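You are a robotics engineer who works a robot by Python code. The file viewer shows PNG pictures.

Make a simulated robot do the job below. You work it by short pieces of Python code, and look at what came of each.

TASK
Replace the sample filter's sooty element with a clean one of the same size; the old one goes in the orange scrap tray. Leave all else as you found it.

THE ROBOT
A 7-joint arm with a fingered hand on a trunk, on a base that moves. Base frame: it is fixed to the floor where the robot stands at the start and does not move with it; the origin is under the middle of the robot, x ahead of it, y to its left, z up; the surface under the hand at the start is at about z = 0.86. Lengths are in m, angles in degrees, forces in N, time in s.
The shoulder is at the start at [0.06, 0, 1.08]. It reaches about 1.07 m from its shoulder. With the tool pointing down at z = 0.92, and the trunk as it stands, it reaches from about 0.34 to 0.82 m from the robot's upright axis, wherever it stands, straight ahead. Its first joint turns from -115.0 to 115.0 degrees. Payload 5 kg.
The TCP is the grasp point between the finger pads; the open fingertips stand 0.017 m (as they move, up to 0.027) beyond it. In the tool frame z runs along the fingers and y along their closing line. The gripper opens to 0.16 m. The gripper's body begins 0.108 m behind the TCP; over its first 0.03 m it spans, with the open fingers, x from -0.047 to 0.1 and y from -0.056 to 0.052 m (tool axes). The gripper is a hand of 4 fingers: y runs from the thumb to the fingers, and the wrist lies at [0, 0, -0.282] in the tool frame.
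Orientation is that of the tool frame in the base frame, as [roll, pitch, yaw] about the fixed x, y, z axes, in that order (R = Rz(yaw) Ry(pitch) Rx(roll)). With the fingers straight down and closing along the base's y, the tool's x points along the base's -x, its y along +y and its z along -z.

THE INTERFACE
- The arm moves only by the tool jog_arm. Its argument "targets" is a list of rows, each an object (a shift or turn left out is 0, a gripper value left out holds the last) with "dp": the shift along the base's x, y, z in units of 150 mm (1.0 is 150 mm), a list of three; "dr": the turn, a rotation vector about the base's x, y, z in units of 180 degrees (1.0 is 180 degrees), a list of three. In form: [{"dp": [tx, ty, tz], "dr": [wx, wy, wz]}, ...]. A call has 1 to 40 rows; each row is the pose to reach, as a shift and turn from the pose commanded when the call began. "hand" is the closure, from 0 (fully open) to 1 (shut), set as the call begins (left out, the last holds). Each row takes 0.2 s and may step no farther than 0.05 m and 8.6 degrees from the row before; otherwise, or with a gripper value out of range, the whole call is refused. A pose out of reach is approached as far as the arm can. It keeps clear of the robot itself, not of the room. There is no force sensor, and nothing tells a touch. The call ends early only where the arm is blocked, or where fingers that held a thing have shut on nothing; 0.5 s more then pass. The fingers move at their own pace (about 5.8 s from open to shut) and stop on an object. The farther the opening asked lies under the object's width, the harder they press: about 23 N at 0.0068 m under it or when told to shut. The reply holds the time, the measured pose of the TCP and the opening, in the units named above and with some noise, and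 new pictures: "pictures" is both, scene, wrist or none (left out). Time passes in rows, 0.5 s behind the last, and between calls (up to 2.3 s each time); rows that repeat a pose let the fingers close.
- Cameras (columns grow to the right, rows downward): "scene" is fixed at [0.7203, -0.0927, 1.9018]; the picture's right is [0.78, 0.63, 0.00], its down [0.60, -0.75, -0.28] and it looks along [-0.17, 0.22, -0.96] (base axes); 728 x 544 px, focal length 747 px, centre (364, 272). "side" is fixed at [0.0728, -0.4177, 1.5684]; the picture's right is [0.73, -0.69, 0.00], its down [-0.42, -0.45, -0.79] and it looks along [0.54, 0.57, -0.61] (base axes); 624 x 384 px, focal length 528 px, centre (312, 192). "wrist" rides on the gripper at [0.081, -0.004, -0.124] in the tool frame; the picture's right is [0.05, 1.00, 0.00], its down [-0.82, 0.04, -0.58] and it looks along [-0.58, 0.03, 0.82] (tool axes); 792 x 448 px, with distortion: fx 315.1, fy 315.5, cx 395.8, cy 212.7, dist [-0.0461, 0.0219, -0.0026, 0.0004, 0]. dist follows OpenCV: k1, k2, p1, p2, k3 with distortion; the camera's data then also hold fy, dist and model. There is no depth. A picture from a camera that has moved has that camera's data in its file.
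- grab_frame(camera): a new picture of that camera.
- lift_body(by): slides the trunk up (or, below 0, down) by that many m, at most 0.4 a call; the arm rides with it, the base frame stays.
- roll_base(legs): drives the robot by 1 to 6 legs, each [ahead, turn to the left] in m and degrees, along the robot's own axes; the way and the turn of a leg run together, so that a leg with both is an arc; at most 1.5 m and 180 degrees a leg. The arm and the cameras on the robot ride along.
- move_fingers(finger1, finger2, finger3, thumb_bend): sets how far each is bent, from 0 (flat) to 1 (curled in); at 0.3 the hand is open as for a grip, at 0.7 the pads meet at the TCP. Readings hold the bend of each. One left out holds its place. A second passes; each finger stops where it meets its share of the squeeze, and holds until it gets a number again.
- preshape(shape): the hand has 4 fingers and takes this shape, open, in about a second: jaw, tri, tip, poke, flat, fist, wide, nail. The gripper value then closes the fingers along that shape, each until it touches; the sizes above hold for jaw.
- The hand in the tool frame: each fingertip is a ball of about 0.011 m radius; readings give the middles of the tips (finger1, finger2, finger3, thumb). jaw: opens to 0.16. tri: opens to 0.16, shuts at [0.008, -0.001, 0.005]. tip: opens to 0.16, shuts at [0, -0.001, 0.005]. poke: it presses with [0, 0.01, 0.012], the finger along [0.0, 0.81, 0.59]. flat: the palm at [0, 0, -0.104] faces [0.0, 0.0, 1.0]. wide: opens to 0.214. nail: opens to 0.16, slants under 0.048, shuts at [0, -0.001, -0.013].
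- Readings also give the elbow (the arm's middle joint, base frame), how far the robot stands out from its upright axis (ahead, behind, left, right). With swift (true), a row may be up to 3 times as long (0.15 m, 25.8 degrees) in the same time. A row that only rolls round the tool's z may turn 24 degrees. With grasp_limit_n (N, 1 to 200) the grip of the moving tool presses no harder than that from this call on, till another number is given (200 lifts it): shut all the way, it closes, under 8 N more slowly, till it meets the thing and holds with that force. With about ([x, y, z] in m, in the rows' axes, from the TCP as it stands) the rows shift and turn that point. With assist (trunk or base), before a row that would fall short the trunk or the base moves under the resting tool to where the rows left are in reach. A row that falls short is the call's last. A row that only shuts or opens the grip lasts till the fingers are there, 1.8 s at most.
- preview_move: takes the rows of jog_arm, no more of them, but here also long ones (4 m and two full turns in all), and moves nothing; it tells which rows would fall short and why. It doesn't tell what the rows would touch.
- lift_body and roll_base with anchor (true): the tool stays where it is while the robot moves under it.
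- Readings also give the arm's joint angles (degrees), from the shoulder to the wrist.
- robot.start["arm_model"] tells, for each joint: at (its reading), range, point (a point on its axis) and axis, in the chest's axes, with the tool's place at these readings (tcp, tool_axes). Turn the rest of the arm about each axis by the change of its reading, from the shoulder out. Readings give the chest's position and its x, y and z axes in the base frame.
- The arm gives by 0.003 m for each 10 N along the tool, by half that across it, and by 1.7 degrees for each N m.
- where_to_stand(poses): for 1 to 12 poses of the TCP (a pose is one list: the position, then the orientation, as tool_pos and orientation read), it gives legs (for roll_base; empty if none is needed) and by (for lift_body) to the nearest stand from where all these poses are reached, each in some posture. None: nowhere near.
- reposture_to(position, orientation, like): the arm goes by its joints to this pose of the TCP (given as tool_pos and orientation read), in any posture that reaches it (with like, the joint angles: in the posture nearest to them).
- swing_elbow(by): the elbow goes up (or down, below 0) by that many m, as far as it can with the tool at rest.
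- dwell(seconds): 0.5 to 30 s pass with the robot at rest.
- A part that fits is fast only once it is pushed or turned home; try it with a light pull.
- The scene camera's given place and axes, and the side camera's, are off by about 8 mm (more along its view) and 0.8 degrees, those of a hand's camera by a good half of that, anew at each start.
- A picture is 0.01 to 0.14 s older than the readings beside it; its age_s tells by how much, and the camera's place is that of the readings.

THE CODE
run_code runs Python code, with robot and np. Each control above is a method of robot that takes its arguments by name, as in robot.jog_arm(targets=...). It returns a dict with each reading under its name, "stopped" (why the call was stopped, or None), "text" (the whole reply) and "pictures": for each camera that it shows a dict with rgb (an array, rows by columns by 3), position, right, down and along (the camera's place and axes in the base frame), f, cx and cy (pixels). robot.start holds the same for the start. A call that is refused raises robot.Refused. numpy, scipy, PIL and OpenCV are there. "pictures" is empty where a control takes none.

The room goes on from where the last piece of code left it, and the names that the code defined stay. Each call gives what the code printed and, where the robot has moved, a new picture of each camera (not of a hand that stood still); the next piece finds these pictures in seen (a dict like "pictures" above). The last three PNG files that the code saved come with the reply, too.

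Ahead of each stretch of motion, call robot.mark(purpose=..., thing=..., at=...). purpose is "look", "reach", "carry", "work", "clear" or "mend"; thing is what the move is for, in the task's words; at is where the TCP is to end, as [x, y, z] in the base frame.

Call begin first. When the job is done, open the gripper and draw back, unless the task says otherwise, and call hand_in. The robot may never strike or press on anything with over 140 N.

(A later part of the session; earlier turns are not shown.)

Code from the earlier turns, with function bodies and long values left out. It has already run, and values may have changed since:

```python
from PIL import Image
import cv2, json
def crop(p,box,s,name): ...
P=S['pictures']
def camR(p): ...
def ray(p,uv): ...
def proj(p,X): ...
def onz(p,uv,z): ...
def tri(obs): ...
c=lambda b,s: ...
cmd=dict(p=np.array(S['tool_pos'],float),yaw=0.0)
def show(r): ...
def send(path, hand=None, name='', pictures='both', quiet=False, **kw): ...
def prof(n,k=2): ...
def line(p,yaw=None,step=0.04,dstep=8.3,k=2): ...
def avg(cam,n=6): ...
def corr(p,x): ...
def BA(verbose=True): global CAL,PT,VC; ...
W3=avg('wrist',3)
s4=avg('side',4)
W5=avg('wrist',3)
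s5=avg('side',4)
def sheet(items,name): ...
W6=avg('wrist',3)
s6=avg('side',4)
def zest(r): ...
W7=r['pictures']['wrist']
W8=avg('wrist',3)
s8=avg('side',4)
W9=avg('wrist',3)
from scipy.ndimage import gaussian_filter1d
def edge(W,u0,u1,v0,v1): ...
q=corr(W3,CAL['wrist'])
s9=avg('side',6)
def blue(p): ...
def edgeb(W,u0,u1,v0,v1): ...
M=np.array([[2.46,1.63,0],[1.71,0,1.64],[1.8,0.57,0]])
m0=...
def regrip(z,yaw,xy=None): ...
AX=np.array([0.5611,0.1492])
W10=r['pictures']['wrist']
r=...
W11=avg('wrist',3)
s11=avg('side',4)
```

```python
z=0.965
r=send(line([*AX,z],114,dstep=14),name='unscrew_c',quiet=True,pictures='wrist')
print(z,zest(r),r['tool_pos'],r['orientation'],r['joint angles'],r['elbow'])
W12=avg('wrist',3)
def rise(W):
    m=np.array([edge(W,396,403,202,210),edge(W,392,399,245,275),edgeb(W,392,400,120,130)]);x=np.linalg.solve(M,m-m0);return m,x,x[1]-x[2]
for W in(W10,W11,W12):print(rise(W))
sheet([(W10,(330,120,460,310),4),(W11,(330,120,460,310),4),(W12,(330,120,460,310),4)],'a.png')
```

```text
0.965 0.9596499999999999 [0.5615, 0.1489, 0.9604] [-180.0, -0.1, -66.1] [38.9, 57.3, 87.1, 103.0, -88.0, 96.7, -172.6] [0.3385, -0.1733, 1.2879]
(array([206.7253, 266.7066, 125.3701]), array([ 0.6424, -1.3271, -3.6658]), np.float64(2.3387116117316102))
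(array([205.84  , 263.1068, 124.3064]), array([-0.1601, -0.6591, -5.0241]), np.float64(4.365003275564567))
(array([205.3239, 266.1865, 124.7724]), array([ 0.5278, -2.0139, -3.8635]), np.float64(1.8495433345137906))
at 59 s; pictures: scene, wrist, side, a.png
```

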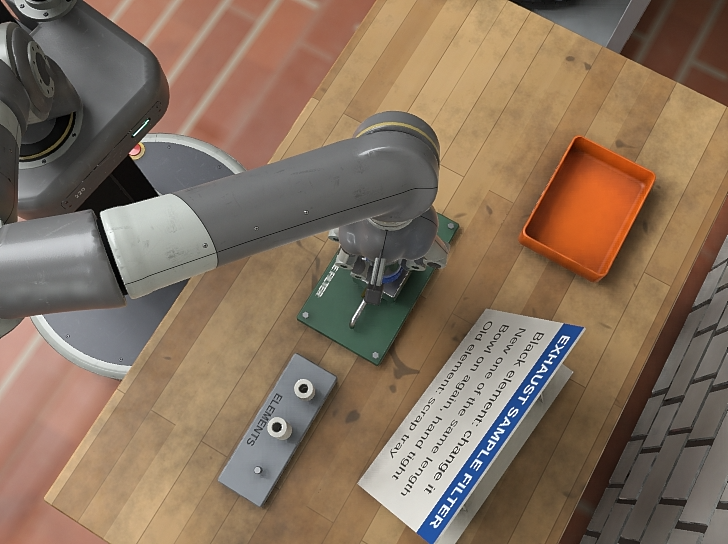

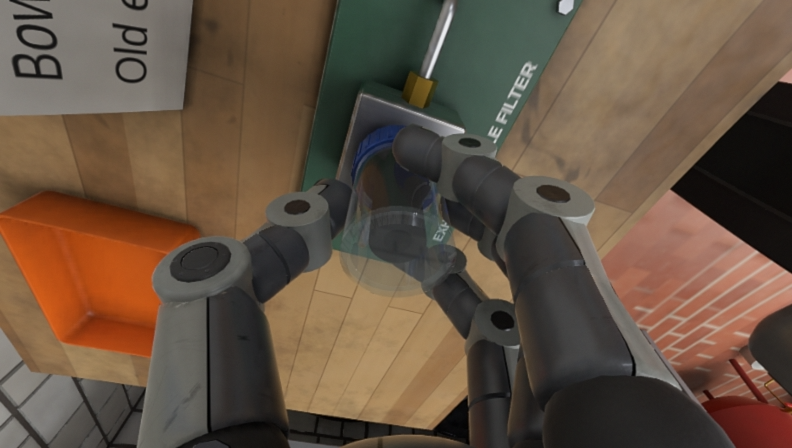

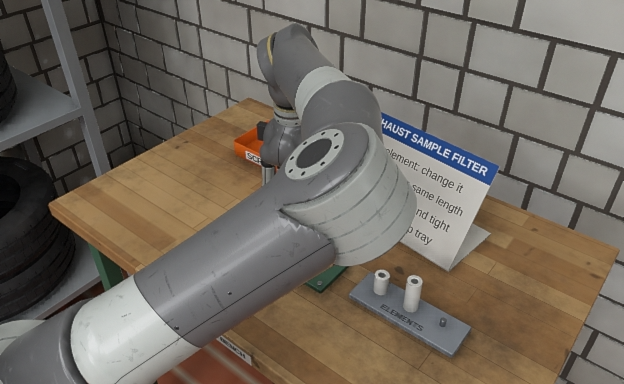

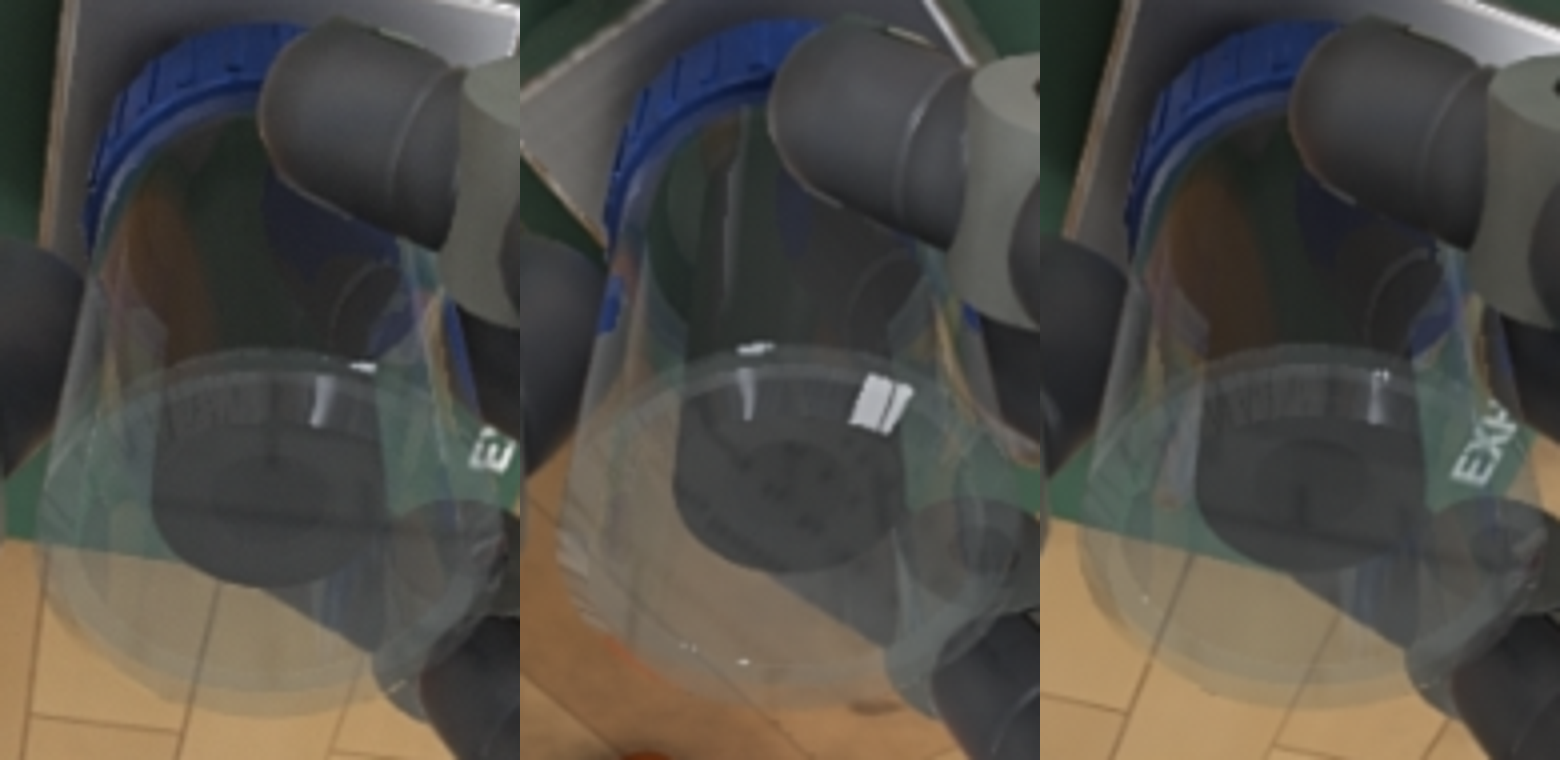

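```python
rows=[{'dp':[0,0,0],'dr':[0,0,-a/180]} for a in list(range(20,361,20))+list(range(365,420,5))]
print([x['dr'][2]*180 for x in rows]);print(robot.preview_move(targets=rows)['text'])
```

```text
[-20.0, -40.0, -60.0, -80.0, -100.0, -120.0, -140.0, -160.0, -180.0, -200.0, -220.00000000000003, -240.0, -260.0, -280.0, -300.0, -320.0, -340.0, -360.0, -365.0, -369.99999999999994, -375.0, -380.0, -385.0, -390.0, -395.00000000000006, -400.0, -405.0, -410.0, -414.99999999999994]
Traceback (most recent call last):
  File "code24", line 3, in <module>
    print([x['dr'][2]*180 for x in rows]);print(robot.preview_move(targets=rows)['text'])
                                                ~~~~~~~~~~~~~~~~~~^^^^^^^^^^^^^^
Refused: -2.25 is not a number from -2.22222 to 2.22222
at 59 s; pictures: none, as the robot has not moved
```

```python
print(robot.preview_move(targets=rows[:25])['text'])
```

```text
every row is in reach
fingertips at the last pose, as now bent (base frame): [[0.548, 0.122, 0.958], [0.529, 0.156, 0.959], [0.56, 0.18, 0.959], [0.592, 0.144, 0.961]]
at 59 s; pictures: scene, wrist, side
```

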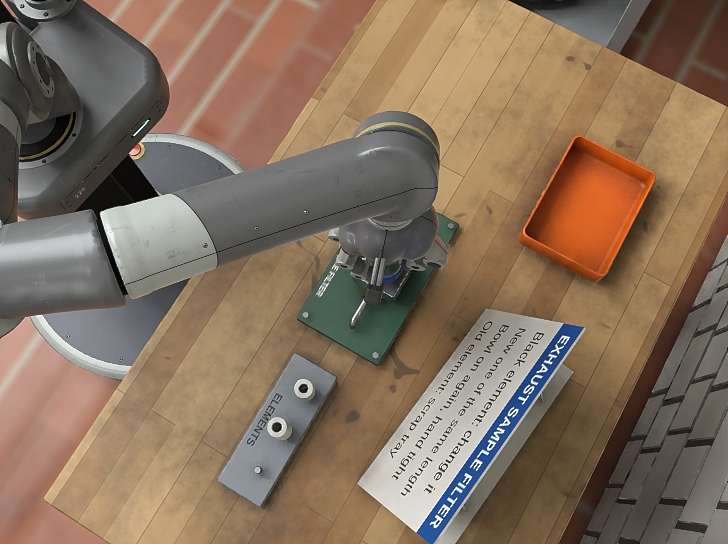

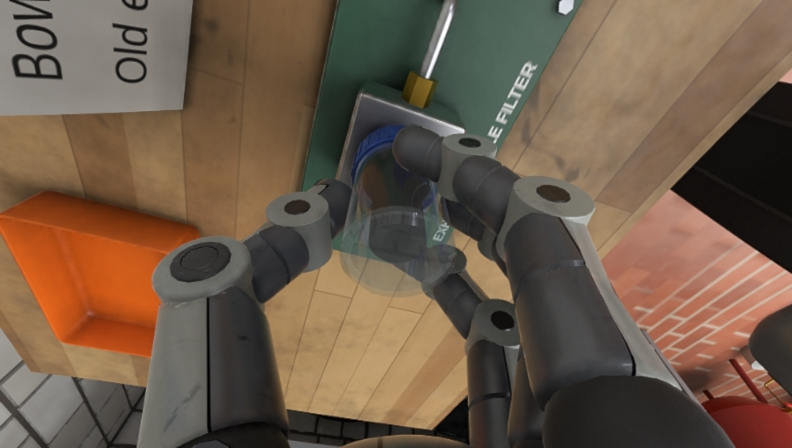

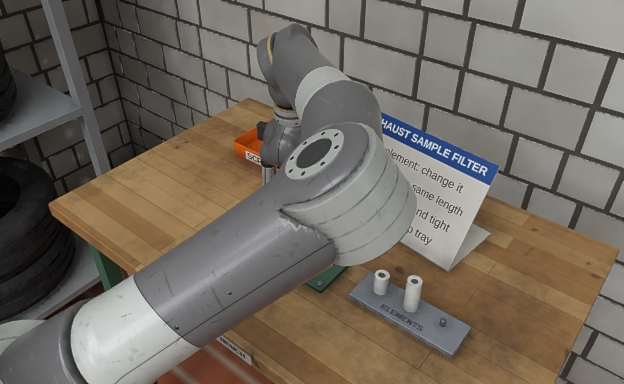

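```python
r=regrip(0.9595,-268);W13=r['pictures']['wrist']
for y in (-160,-50,60):
    z=0.9595+0.005+0.0016*(y+268)/360
    r=send(line([*AX,z],y,dstep=16),name='unscrew_d',quiet=True,pictures='wrist')
    print(y,z,zest(r),r['tool_pos'],r['orientation'],r['joint angles'])
    if r['stopped'] or z-zest(r)<0.002:break
W14=avg('wrist',3);s14=avg('side',4)
sheet([(W13,(330,120,460,310),4),(W14,(330,120,460,310),4)],'a.png')
sheet([(P['side'],(270,175,320,255),10),(s14,(270,175,320,255),10)],'b.png')
```

```text
stopped None
time 70.7
tool_pos [0.5621, 0.15, 0.9586]
orientation [180.0, 0.0, -87.9]
opening 0.0274
bend [0.7, 0.59, 0.72, 0.6]
fingertips [[0.03, 0.0109, 0.0057], [-0.0002, 0.0326, 0.0061], [-0.0293, 0.0064, 0.0041], [-0.0005, -0.0318, 0.0039]]
joint angles [-26.2, 21.2, -11.6, 103.0, -13.1, 66.1, 172.4]
chest position [0.0002, 0.0002, 1.0778]
robot x, y, heading [-0.0017, 0.0013, -0.1]
cmd {'p': array([0.5611, 0.1492, 0.9595]), 'yaw': -268.0}
-160 0.9649800000000001 0.9593 [0.5604, 0.1495, 0.96] [179.8, 0.1, 20.3] [-11.7, 20.7, 6.0, 103.2, -20.8, 66.2, 70.5]
-50 0.9654688888888889 0.9605999999999999 [0.5599, 0.1489, 0.9602] [180.0, 0.0, 130.3] [4.5, 22.3, 25.6, 103.2, -29.6, 67.0, -33.0]
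60 0.9659577777777778 0.9613499999999999 [0.5617, 0.1495, 0.9606] [179.8, 0.1, -119.6] [18.8, 26.6, 44.3, 102.8, -40.1, 69.6, -136.1]
at 77 s; pictures: scene, wrist, side, a.png, b.png
```

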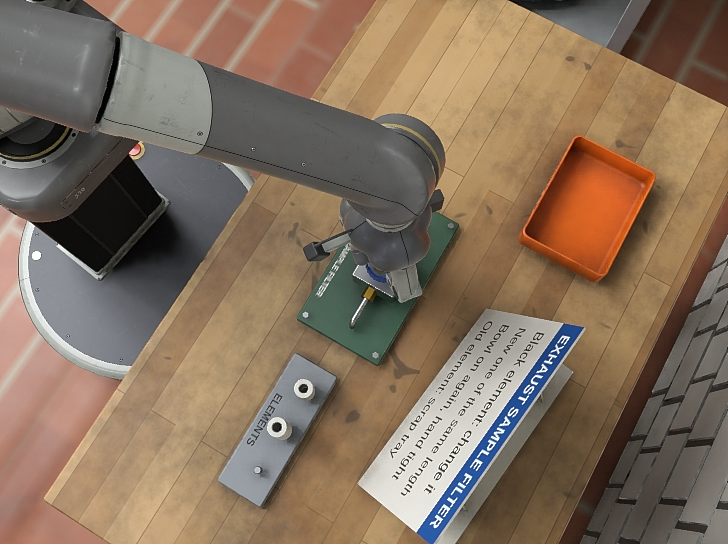

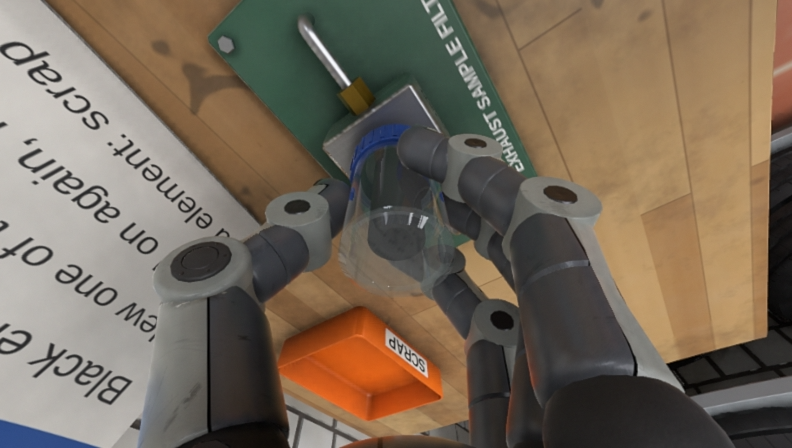

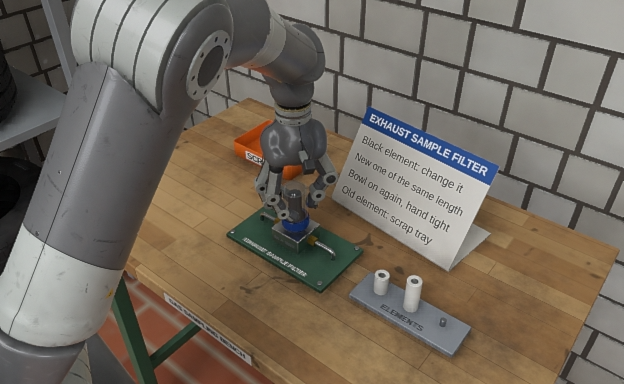

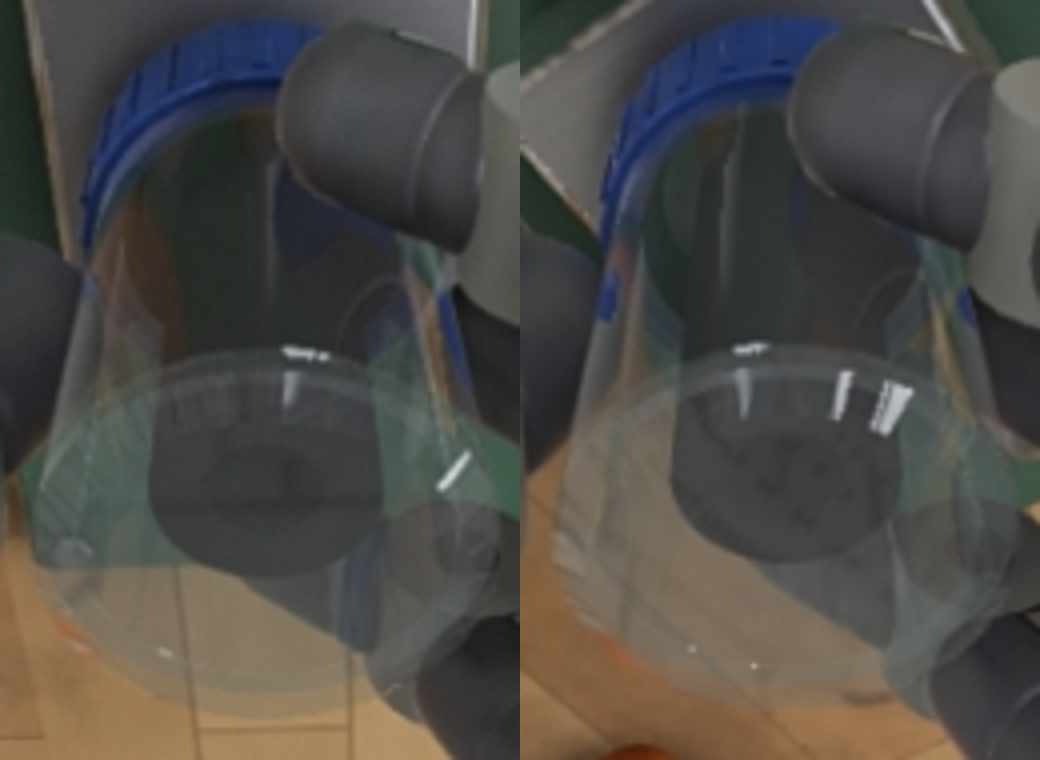

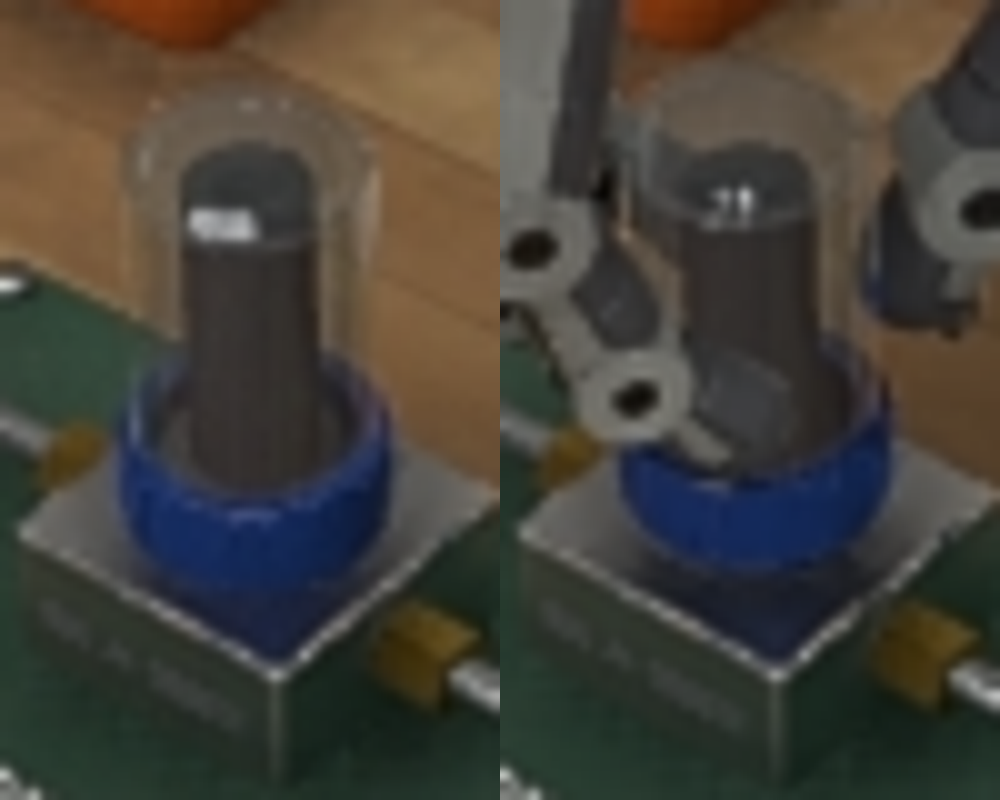

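```python
z=0.9662
r=send(line([*AX,z],100,dstep=14),name='unscrew_d',quiet=True,pictures='wrist')
print(z,zest(r),r['tool_pos'],r['orientation'],r['joint angles'],r['elbow'])
W15=avg('wrist',3)
sheet([(W13,(330,120,460,310),4),(W14,(330,120,460,310),4),(W15,(330,120,460,310),4)],'a.png')
```

```text
0.9662 0.966 [0.5612, 0.1492, 0.9662] [-179.8, -0.2, -79.7] [24.5, 29.2, 52.7, 102.8, -46.3, 71.9, -172.4] [0.264, -0.0601, 1.4089]
at 78 s; pictures: scene, wrist, side, a.png
```

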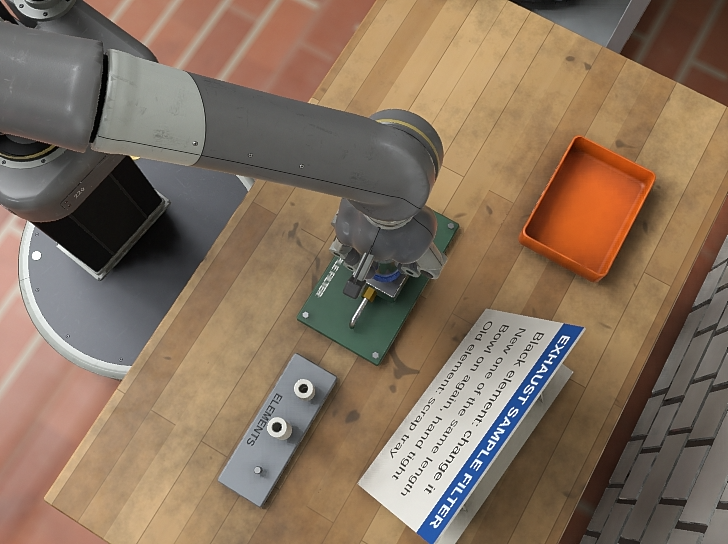

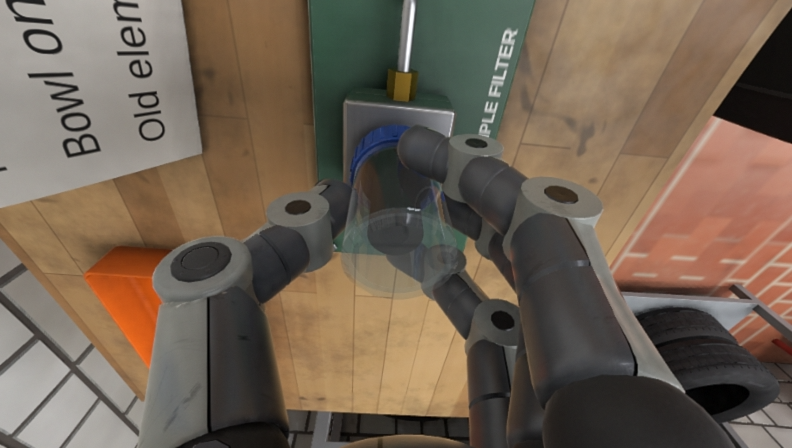

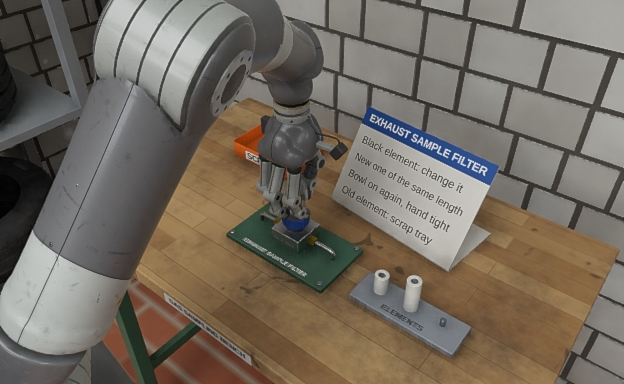

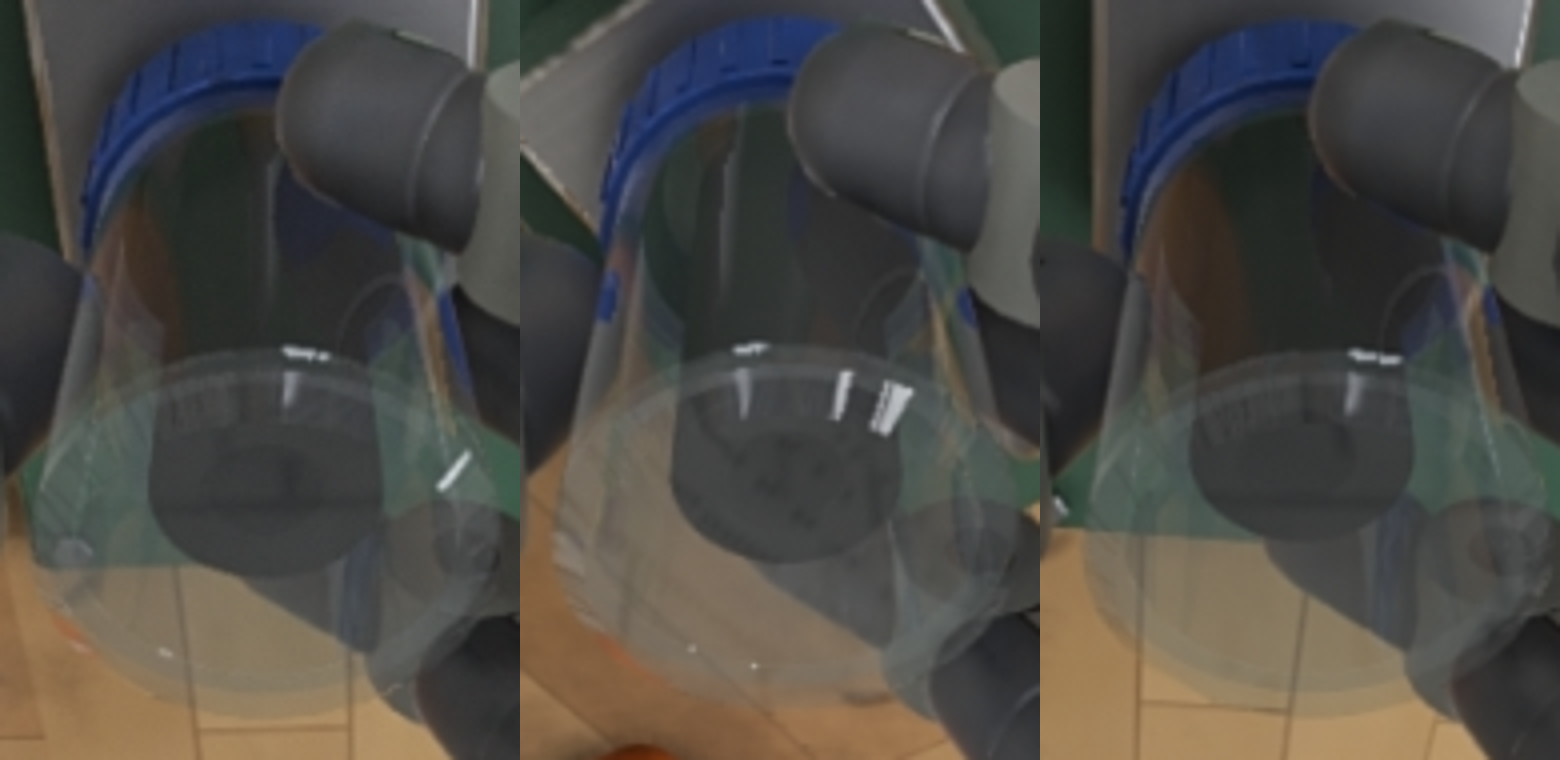

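```python
def ortho(p,x0,x1,y0,y1,z,d=0.001):
    xs,ys=np.meshgrid(np.arange(x0,x1,d),np.arange(y0,y1,d));uv=proj(p,np.c_[xs.ravel(),ys.ravel(),np.full(xs.size,z)])-0.5
    return cv2.remap(p['rgb'].astype(np.float32),uv[:,0].reshape(xs.shape).astype(np.float32),uv[:,1].reshape(xs.shape).astype(np.float32),cv2.INTER_LINEAR)
def hp(a):
    g=a.mean(2);g=cv2.GaussianBlur(g,(0,0),1)-cv2.GaussianBlur(g,(0,0),6);return (g-g.mean())/g.std()
for a,b in(('wrist','w1'),('scene','side'),('scene','wrist')):
    zs=np.arange(0.85,0.872,0.0005);sc=[(hp(ortho(VC[a],0.43,0.485,-0.03,0.15,z))*hp(ortho(VC[b],0.43,0.485,-0.03,0.15,z))).mean() for z in zs]
    print(a,b,zs[np.argmax(sc)],max(sc))
def curve(pts_,step=0.03,dstep=8.0,rad=0.03,slow_end=None):
    # polyline (x,y,z,yaw) with rounded corners, eased
    Q=[np.r_[cmd['p'],cmd['yaw']]]+[np.array(q,float) for q in pts_];D=[Q[0]]
    for i in range(1,len(Q)-1):
        a,b,c_=Q[i-1],Q[i],Q[i+1];la=np.linalg.norm((b-a)[:3]);lc=np.linalg.norm((c_-b)[:3])
        p0=b+(a-b)*min(rad/la,0.5);p2=b+(c_-b)*min(rad/lc,0.5)
        D+=[(1-t)**2*p0+2*t*(1-t)*b+t*t*p2 for t in np.linspace(0,1,15)]
    D=np.array(D+[Q[-1]]);dd=np.diff(D,axis=0)
    s=np.r_[0,np.cumsum(np.maximum(np.linalg.norm(dd[:,:3],axis=1)/step,abs(dd[:,3])/dstep))]
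    for n in range(1,41):
        t=prof(n,3)
        if np.diff(np.r_[0,t]).max()*s[-1]<=1:break
    O=np.array([np.interp(t*s[-1],s,D[:,k]) for k in range(4)]).T
    return [(o[:3],o[3]) for o in O]
def prev(path):
    rows=[{'dp':[float(v) for v in (np.array(p)-cmd['p'])/0.15],'dr':[0,0,float((y-cmd['yaw'])/180)]} for p,y in path]
    print(len(rows),robot.preview_move(targets=rows)['text'])
PK=np.array([0.425,0.145])
path=curve([[*AX,1.075,100],[*PK,1.075,90],[*PK,0.925,90]],step=0.025)
prev(path)
```

```text
wrist w1 0.8624999999999986 0.9292534
scene side 0.8614999999999987 0.94624203
scene wrist 0.8624999999999986 0.9560028
18 every row is in reach
fingertips at the last pose, as now bent (base frame): [[0.415, 0.115, 0.918], [0.393, 0.145, 0.918], [0.419, 0.175, 0.919], [0.456, 0.145, 0.922]]
at 78 s; pictures: scene, wrist, side
```

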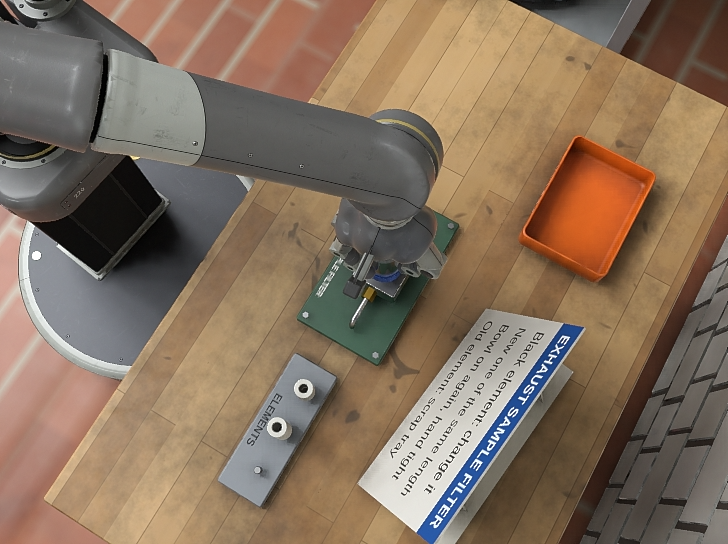

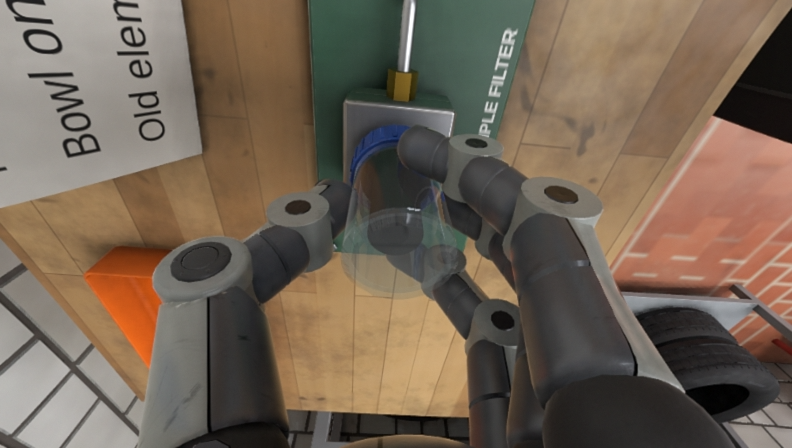

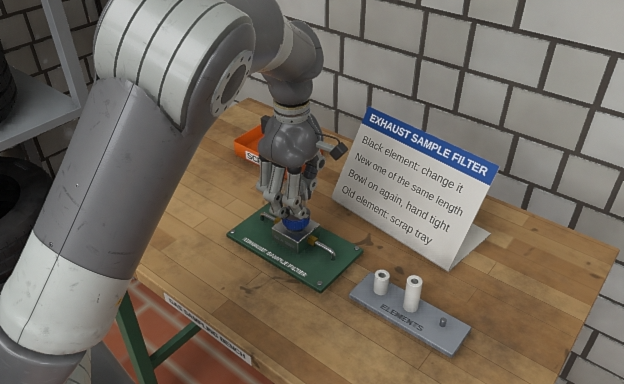

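```python
robot.mark(purpose='carry',thing="sample filter's bowl",at=[*PK,0.910])
path=curve([[*AX,1.078,100],[*PK,1.078,90],[*PK,0.918,90]],step=0.022)
path+=[(np.array([*PK,z]),90) for z in(0.914,0.9115,0.9098)]
r=send(path,name='park');print(zest(r))
W16=avg('wrist',3);s16=avg('side',4);c16=avg('scene',4)
sheet([(W15,(330,120,460,310),4),(W16,(330,120,460,310),4)],'a.png')
sheet([(s16,(190,170,340,310),7)],'b.png')
sheet([(c16,(340,220,430,310),10)],'c.png')
```

```text
stopped None
time 83.6
tool_pos [0.4251, 0.1454, 0.9094]
orientation [179.8, 0.1, -90.1]
opening 0.0257
bend [0.7, 0.59, 0.71, 0.6]
fingertips [[0.0302, 0.0112, 0.0071], [-0.0002, 0.0319, 0.0062], [-0.0299, 0.0069, 0.0058], [-0.0007, -0.031, 0.0039]]
joint angles [46.8, 32.1, 80.3, 128.7, -57.5, 62.2, -137.7]
chest position [0.0006, 0.0002, 1.0794]
robot x, y, heading [-0.0017, 0.0013, -0.1]
cmd {'p': array([0.425 , 0.145 , 0.9098]), 'yaw': 90.0}
0.91005
at 84 s; pictures: scene, wrist, side, a.png, b.png, c.png
```

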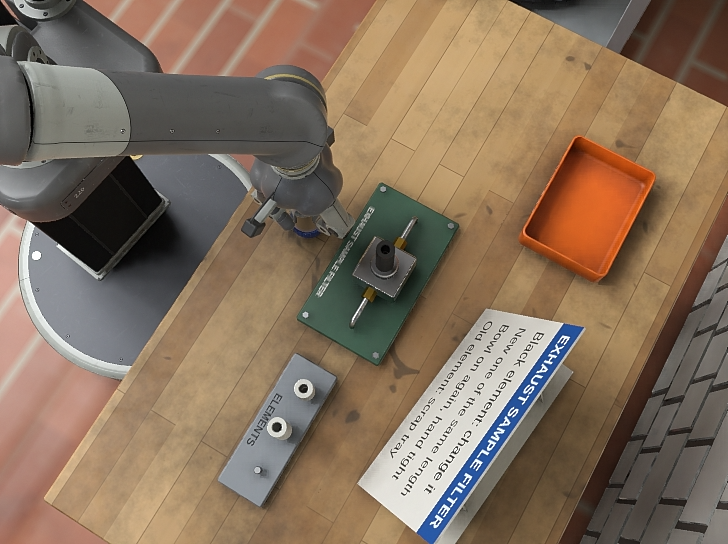

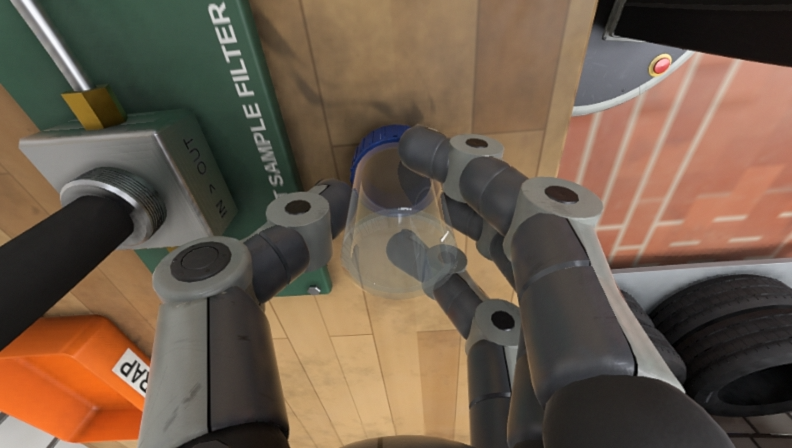

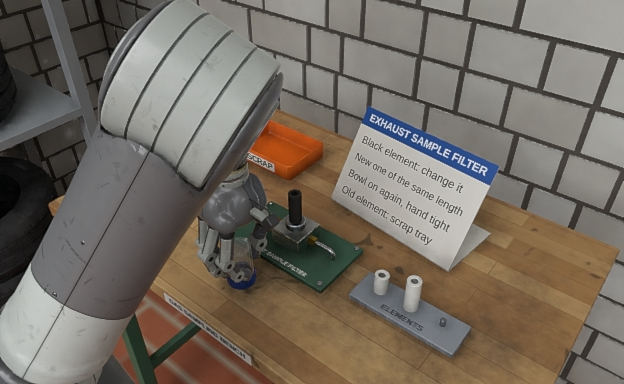

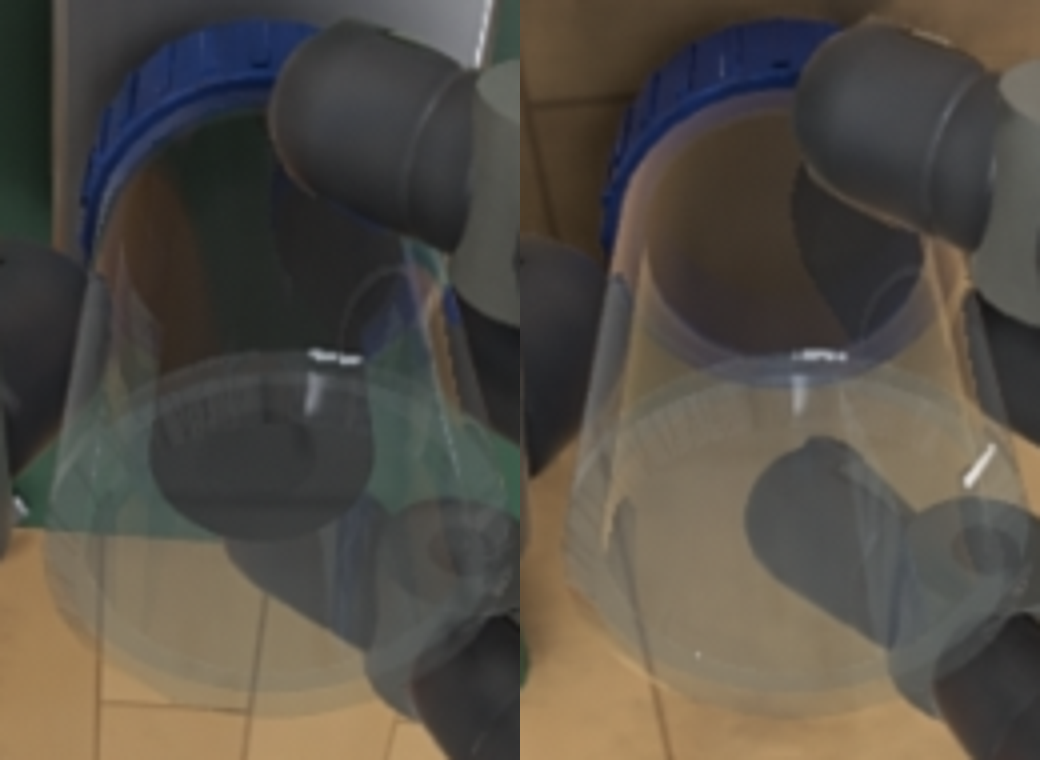

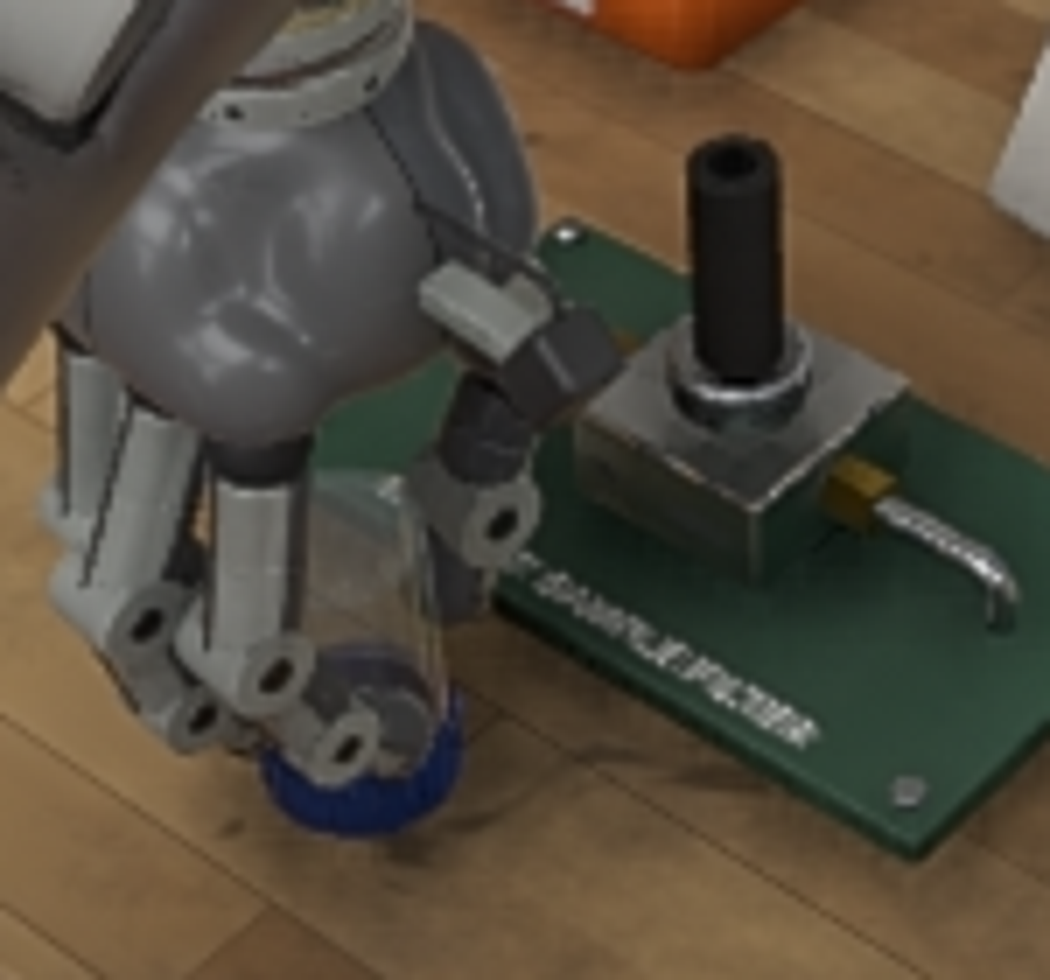

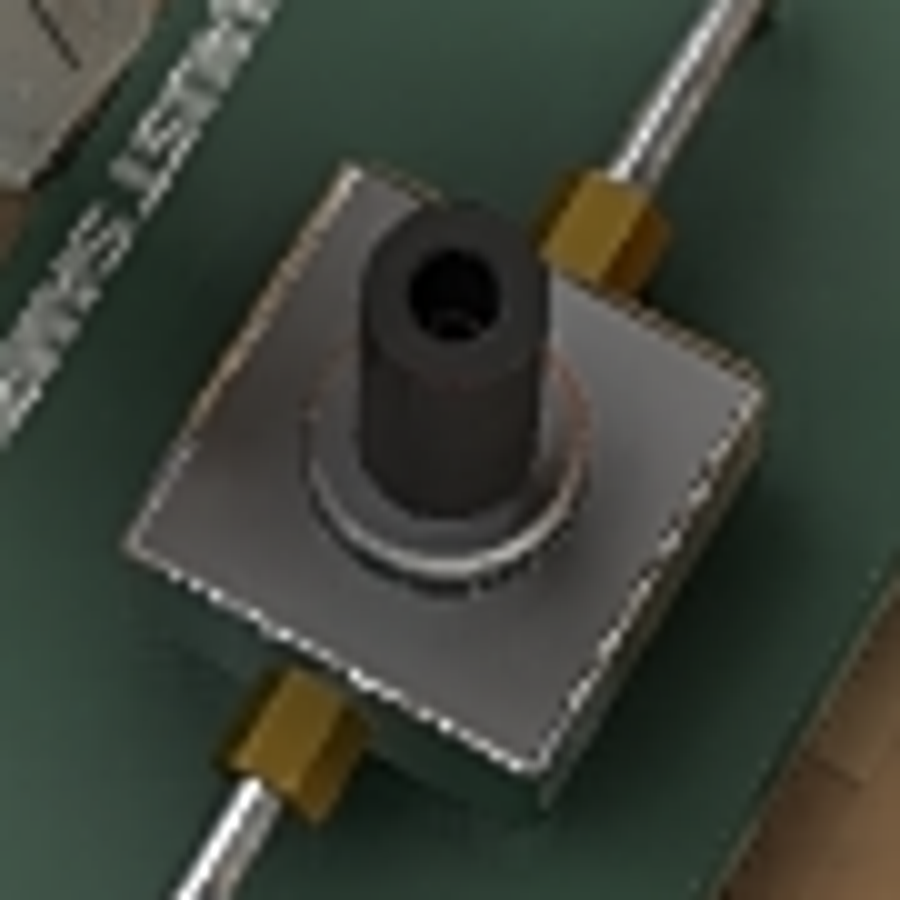

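```python
from PIL import ImageDraw
def circ(xy,z,r,n=48):
    t=np.linspace(0,2*np.pi,n,endpoint=False);return np.c_[xy[0]+r*np.cos(t),xy[1]+r*np.sin(t),np.full(n,z)]
def ov(p,cam,box,s,curves):
    im=Image.fromarray(p['rgb'].astype(np.uint8)).crop(box);im=im.resize((int(im.width*s),int(im.height*s)),Image.BICUBIC);d=ImageDraw.Draw(im)
    q=corr(p,CAL[cam]) if isinstance(cam,str) else cam
    for i,C in enumerate(curves):
        for u,v in (proj(q,C)-box[:2])*s: d.ellipse([u-1.3,v-1.3,u+1.3,v+1.3],fill=['red','lime','yellow','cyan','magenta','orange'][i%6])
    return im
def cat(ims,name):
    o=Image.new('RGB',(sum(i.width for i in ims),max(i.height for i in ims)));x=0
    for i in ims:o.paste(i,(x,0));x+=i.width
    o.save(name)
L=PT['long_top']
cat([ov(s16,'side',(220,255,265,300),11,[circ(PK,0.862,0.025)]),
 ov(s16,'side',(275,180,315,240),12,[circ(AX,0.983,0.0125),circ(AX,0.9175,0.0125),circ(AX,0.9175,0.019),circ(AX,0.9057,0.019)]),
 ov(s16,'side',(395,265,430,320),12,[circ(L,L[2],0.0125),circ(L,0.8716,0.0125)])],'a.png')
cat([ov(W16,'wrist',(0,100,240,300),5,[circ(AX,0.9175,0.0125),circ(AX,0.9175,0.019),circ(AX,0.9057,0.019),np.array([PT[n] for n in PT if n.startswith('blk')])])],'b.png')
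cat([ov(P['side'],'side',(270,200,320,245),12,[circ(AX,0.9057,0.025)])],'c.png')
```

```text
at 84 s; pictures: a.png, b.png, c.png
```

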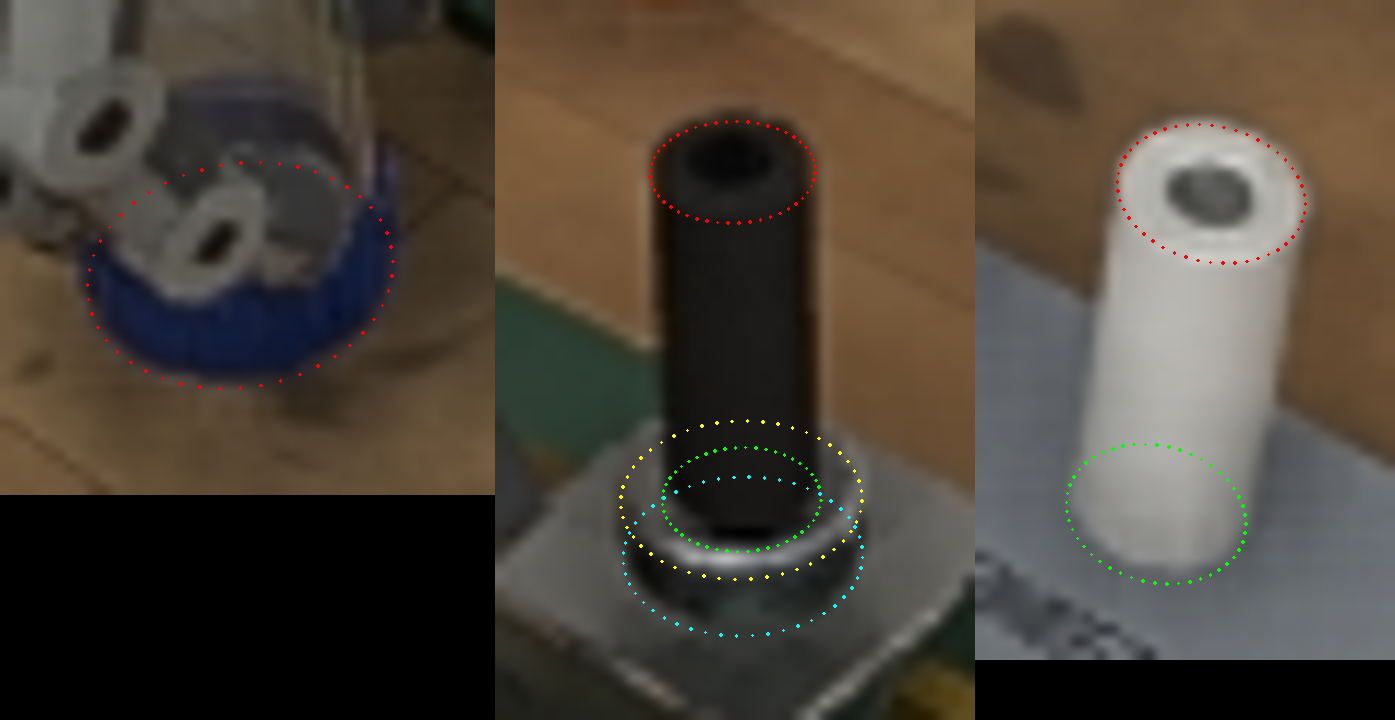

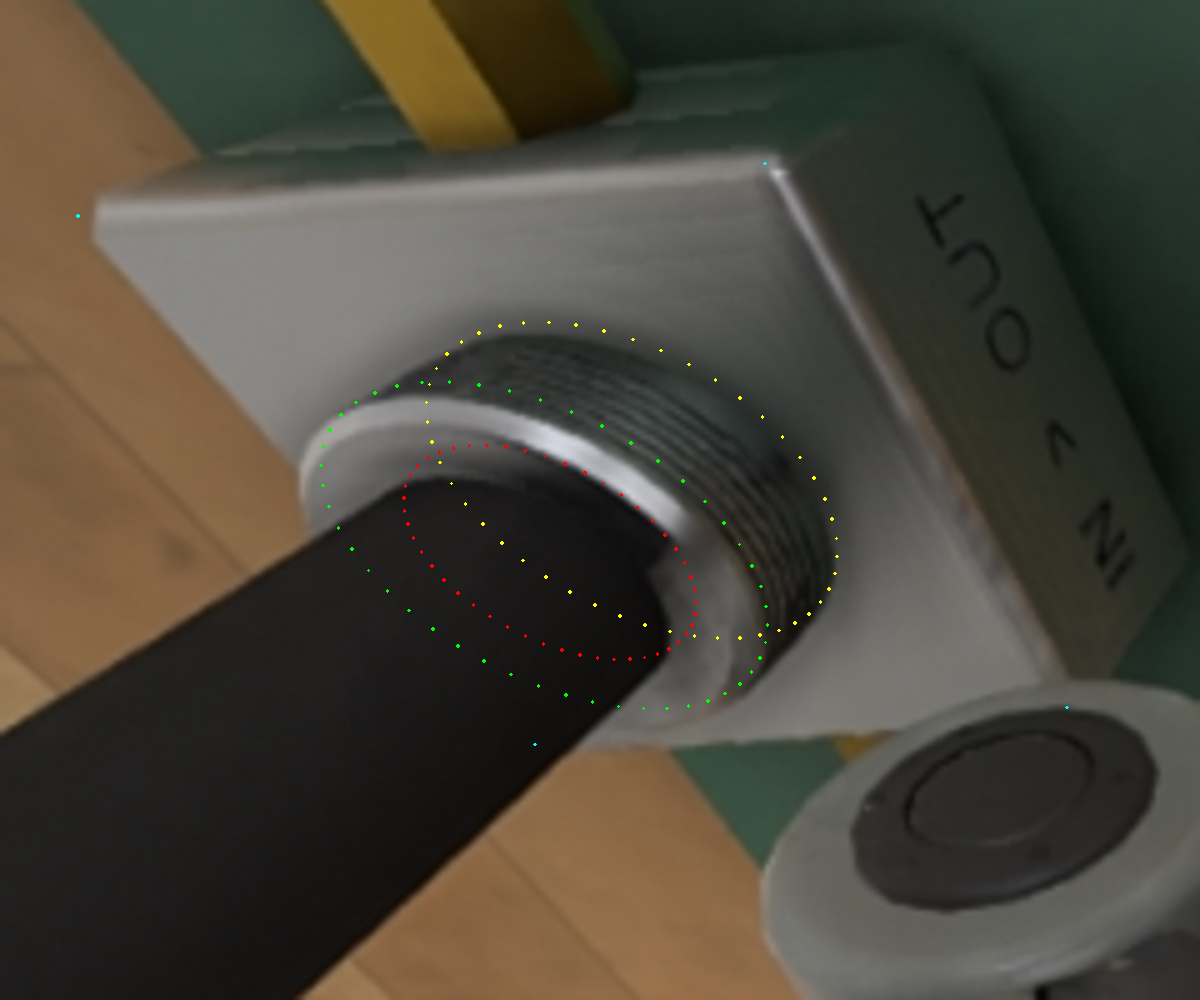

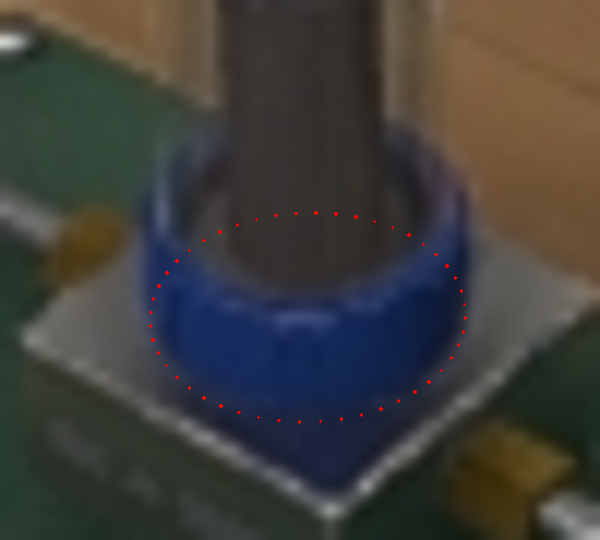

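```python
r=send([(np.array([*PK,z]),90) for z in(0.9085,0.9075)],name='park2',pictures='wrist');print(zest(r))
W17=r['pictures']['wrist']
robot.mark(purpose='clear',thing="sample filter's bowl",at=[*PK,1.0])
r=send([(np.array([*PK,0.908]),90)]*3,hand=0.56,name='release',pictures='wrist')
W18=r['pictures']['wrist']
assert r['opening']>0.06
robot.mark(purpose='reach',thing="sooty element",at=[*AX,0.970])
r=send(curve([[*PK,1.04,70],[*AX,1.04,0]],step=0.03,rad=0.05),name='to_old')
W19=r['pictures']['wrist']
r=robot.preshape(shape='tip');show(r)
sheet([(W16,(330,120,460,310),4),(W17,(330,120,460,310),4),(W18,(330,120,460,310),4)],'a.png')
```

```text
stopped None
time 84.3
tool_pos [0.4242, 0.1447, 0.9075]
orientation [179.8, 0.1, -90.1]
opening 0.0257
bend [0.7, 0.59, 0.71, 0.6]
fingertips [[0.0302, 0.0095, 0.0076], [-0.0002, 0.0319, 0.0062], [-0.0299, 0.0069, 0.0058], [-0.0007, -0.031, 0.0039]]
joint angles [46.4, 32.3, 79.8, 128.8, -57.7, 61.8, -137.4]
chest position [0.0004, 0.0001, 1.0795]
robot x, y, heading [-0.0017, 0.0013, -0.1]
cmd {'p': array([0.425 , 0.145 , 0.9075]), 'yaw': 90.0}
0.9077
stopped None
time 86.4
tool_pos [0.4243, 0.1463, 0.9078]
orientation [179.8, 0.1, -90.1]
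opening 0.0709
bend [0.53, 0.52, 0.52, 0.52]
fingertips [[0.0305, 0.0459, 0.0055], [0.0006, 0.0458, 0.0063], [-0.0302, 0.0449, 0.0061], [-0.0001, -0.0483, 0.004]]
joint angles [46.3, 32.3, 79.7, 128.8, -57.7, 61.7, -137.2]
chest position [0.0006, 0.0001, 1.0794]
robot x, y, heading [-0.0017, 0.0013, -0.1]
cmd {'p': array([0.425, 0.145, 0.908]), 'yaw': 90.0}
stopped None
time 90.2
tool_pos [0.5617, 0.1497, 1.0402]
orientation [179.8, 0.1, 180.0]
opening 0.0708
bend [0.52, 0.52, 0.52, 0.52]
fingertips [[0.0305, 0.0459, 0.0055], [0.0006, 0.0458, 0.0063], [-0.0302, 0.0449, 0.0061], [-0.0001, -0.0483, 0.004]]
joint angles [29.9, 26.5, 60.5, 97.1, -48.4, 83.7, -77.9]
chest position [0.0008, 0.0002, 1.0794]
robot x, y, heading [-0.0017, 0.0013, -0.1]
cmd {'p': array([0.5611, 0.1492, 1.04  ]), 'yaw': 0.0}
stopped None
time 91.1
tool_pos [0.5615, 0.1497, 1.0404]
orientation [179.8, 0.1, 180.0]
opening 0.1602
bend [0.06, 0.3, 0.07, 0.31]
fingertips [[0.0304, 0.1195, -0.0108], [0.0004, 0.09, 0.0063], [-0.0303, 0.1185, -0.0104], [0.0, -0.0906, 0.0047]]
joint angles [29.9, 26.5, 60.5, 97.1, -48.3, 83.7, -78.0]
chest position [0.0006, 0.0002, 1.0794]
robot x, y, heading [-0.0017, 0.0013, -0.1]
cmd {'p': array([0.5611, 0.1492, 1.04  ]), 'yaw': 0.0}
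at 91 s; pictures: scene, wrist, side, a.png
```

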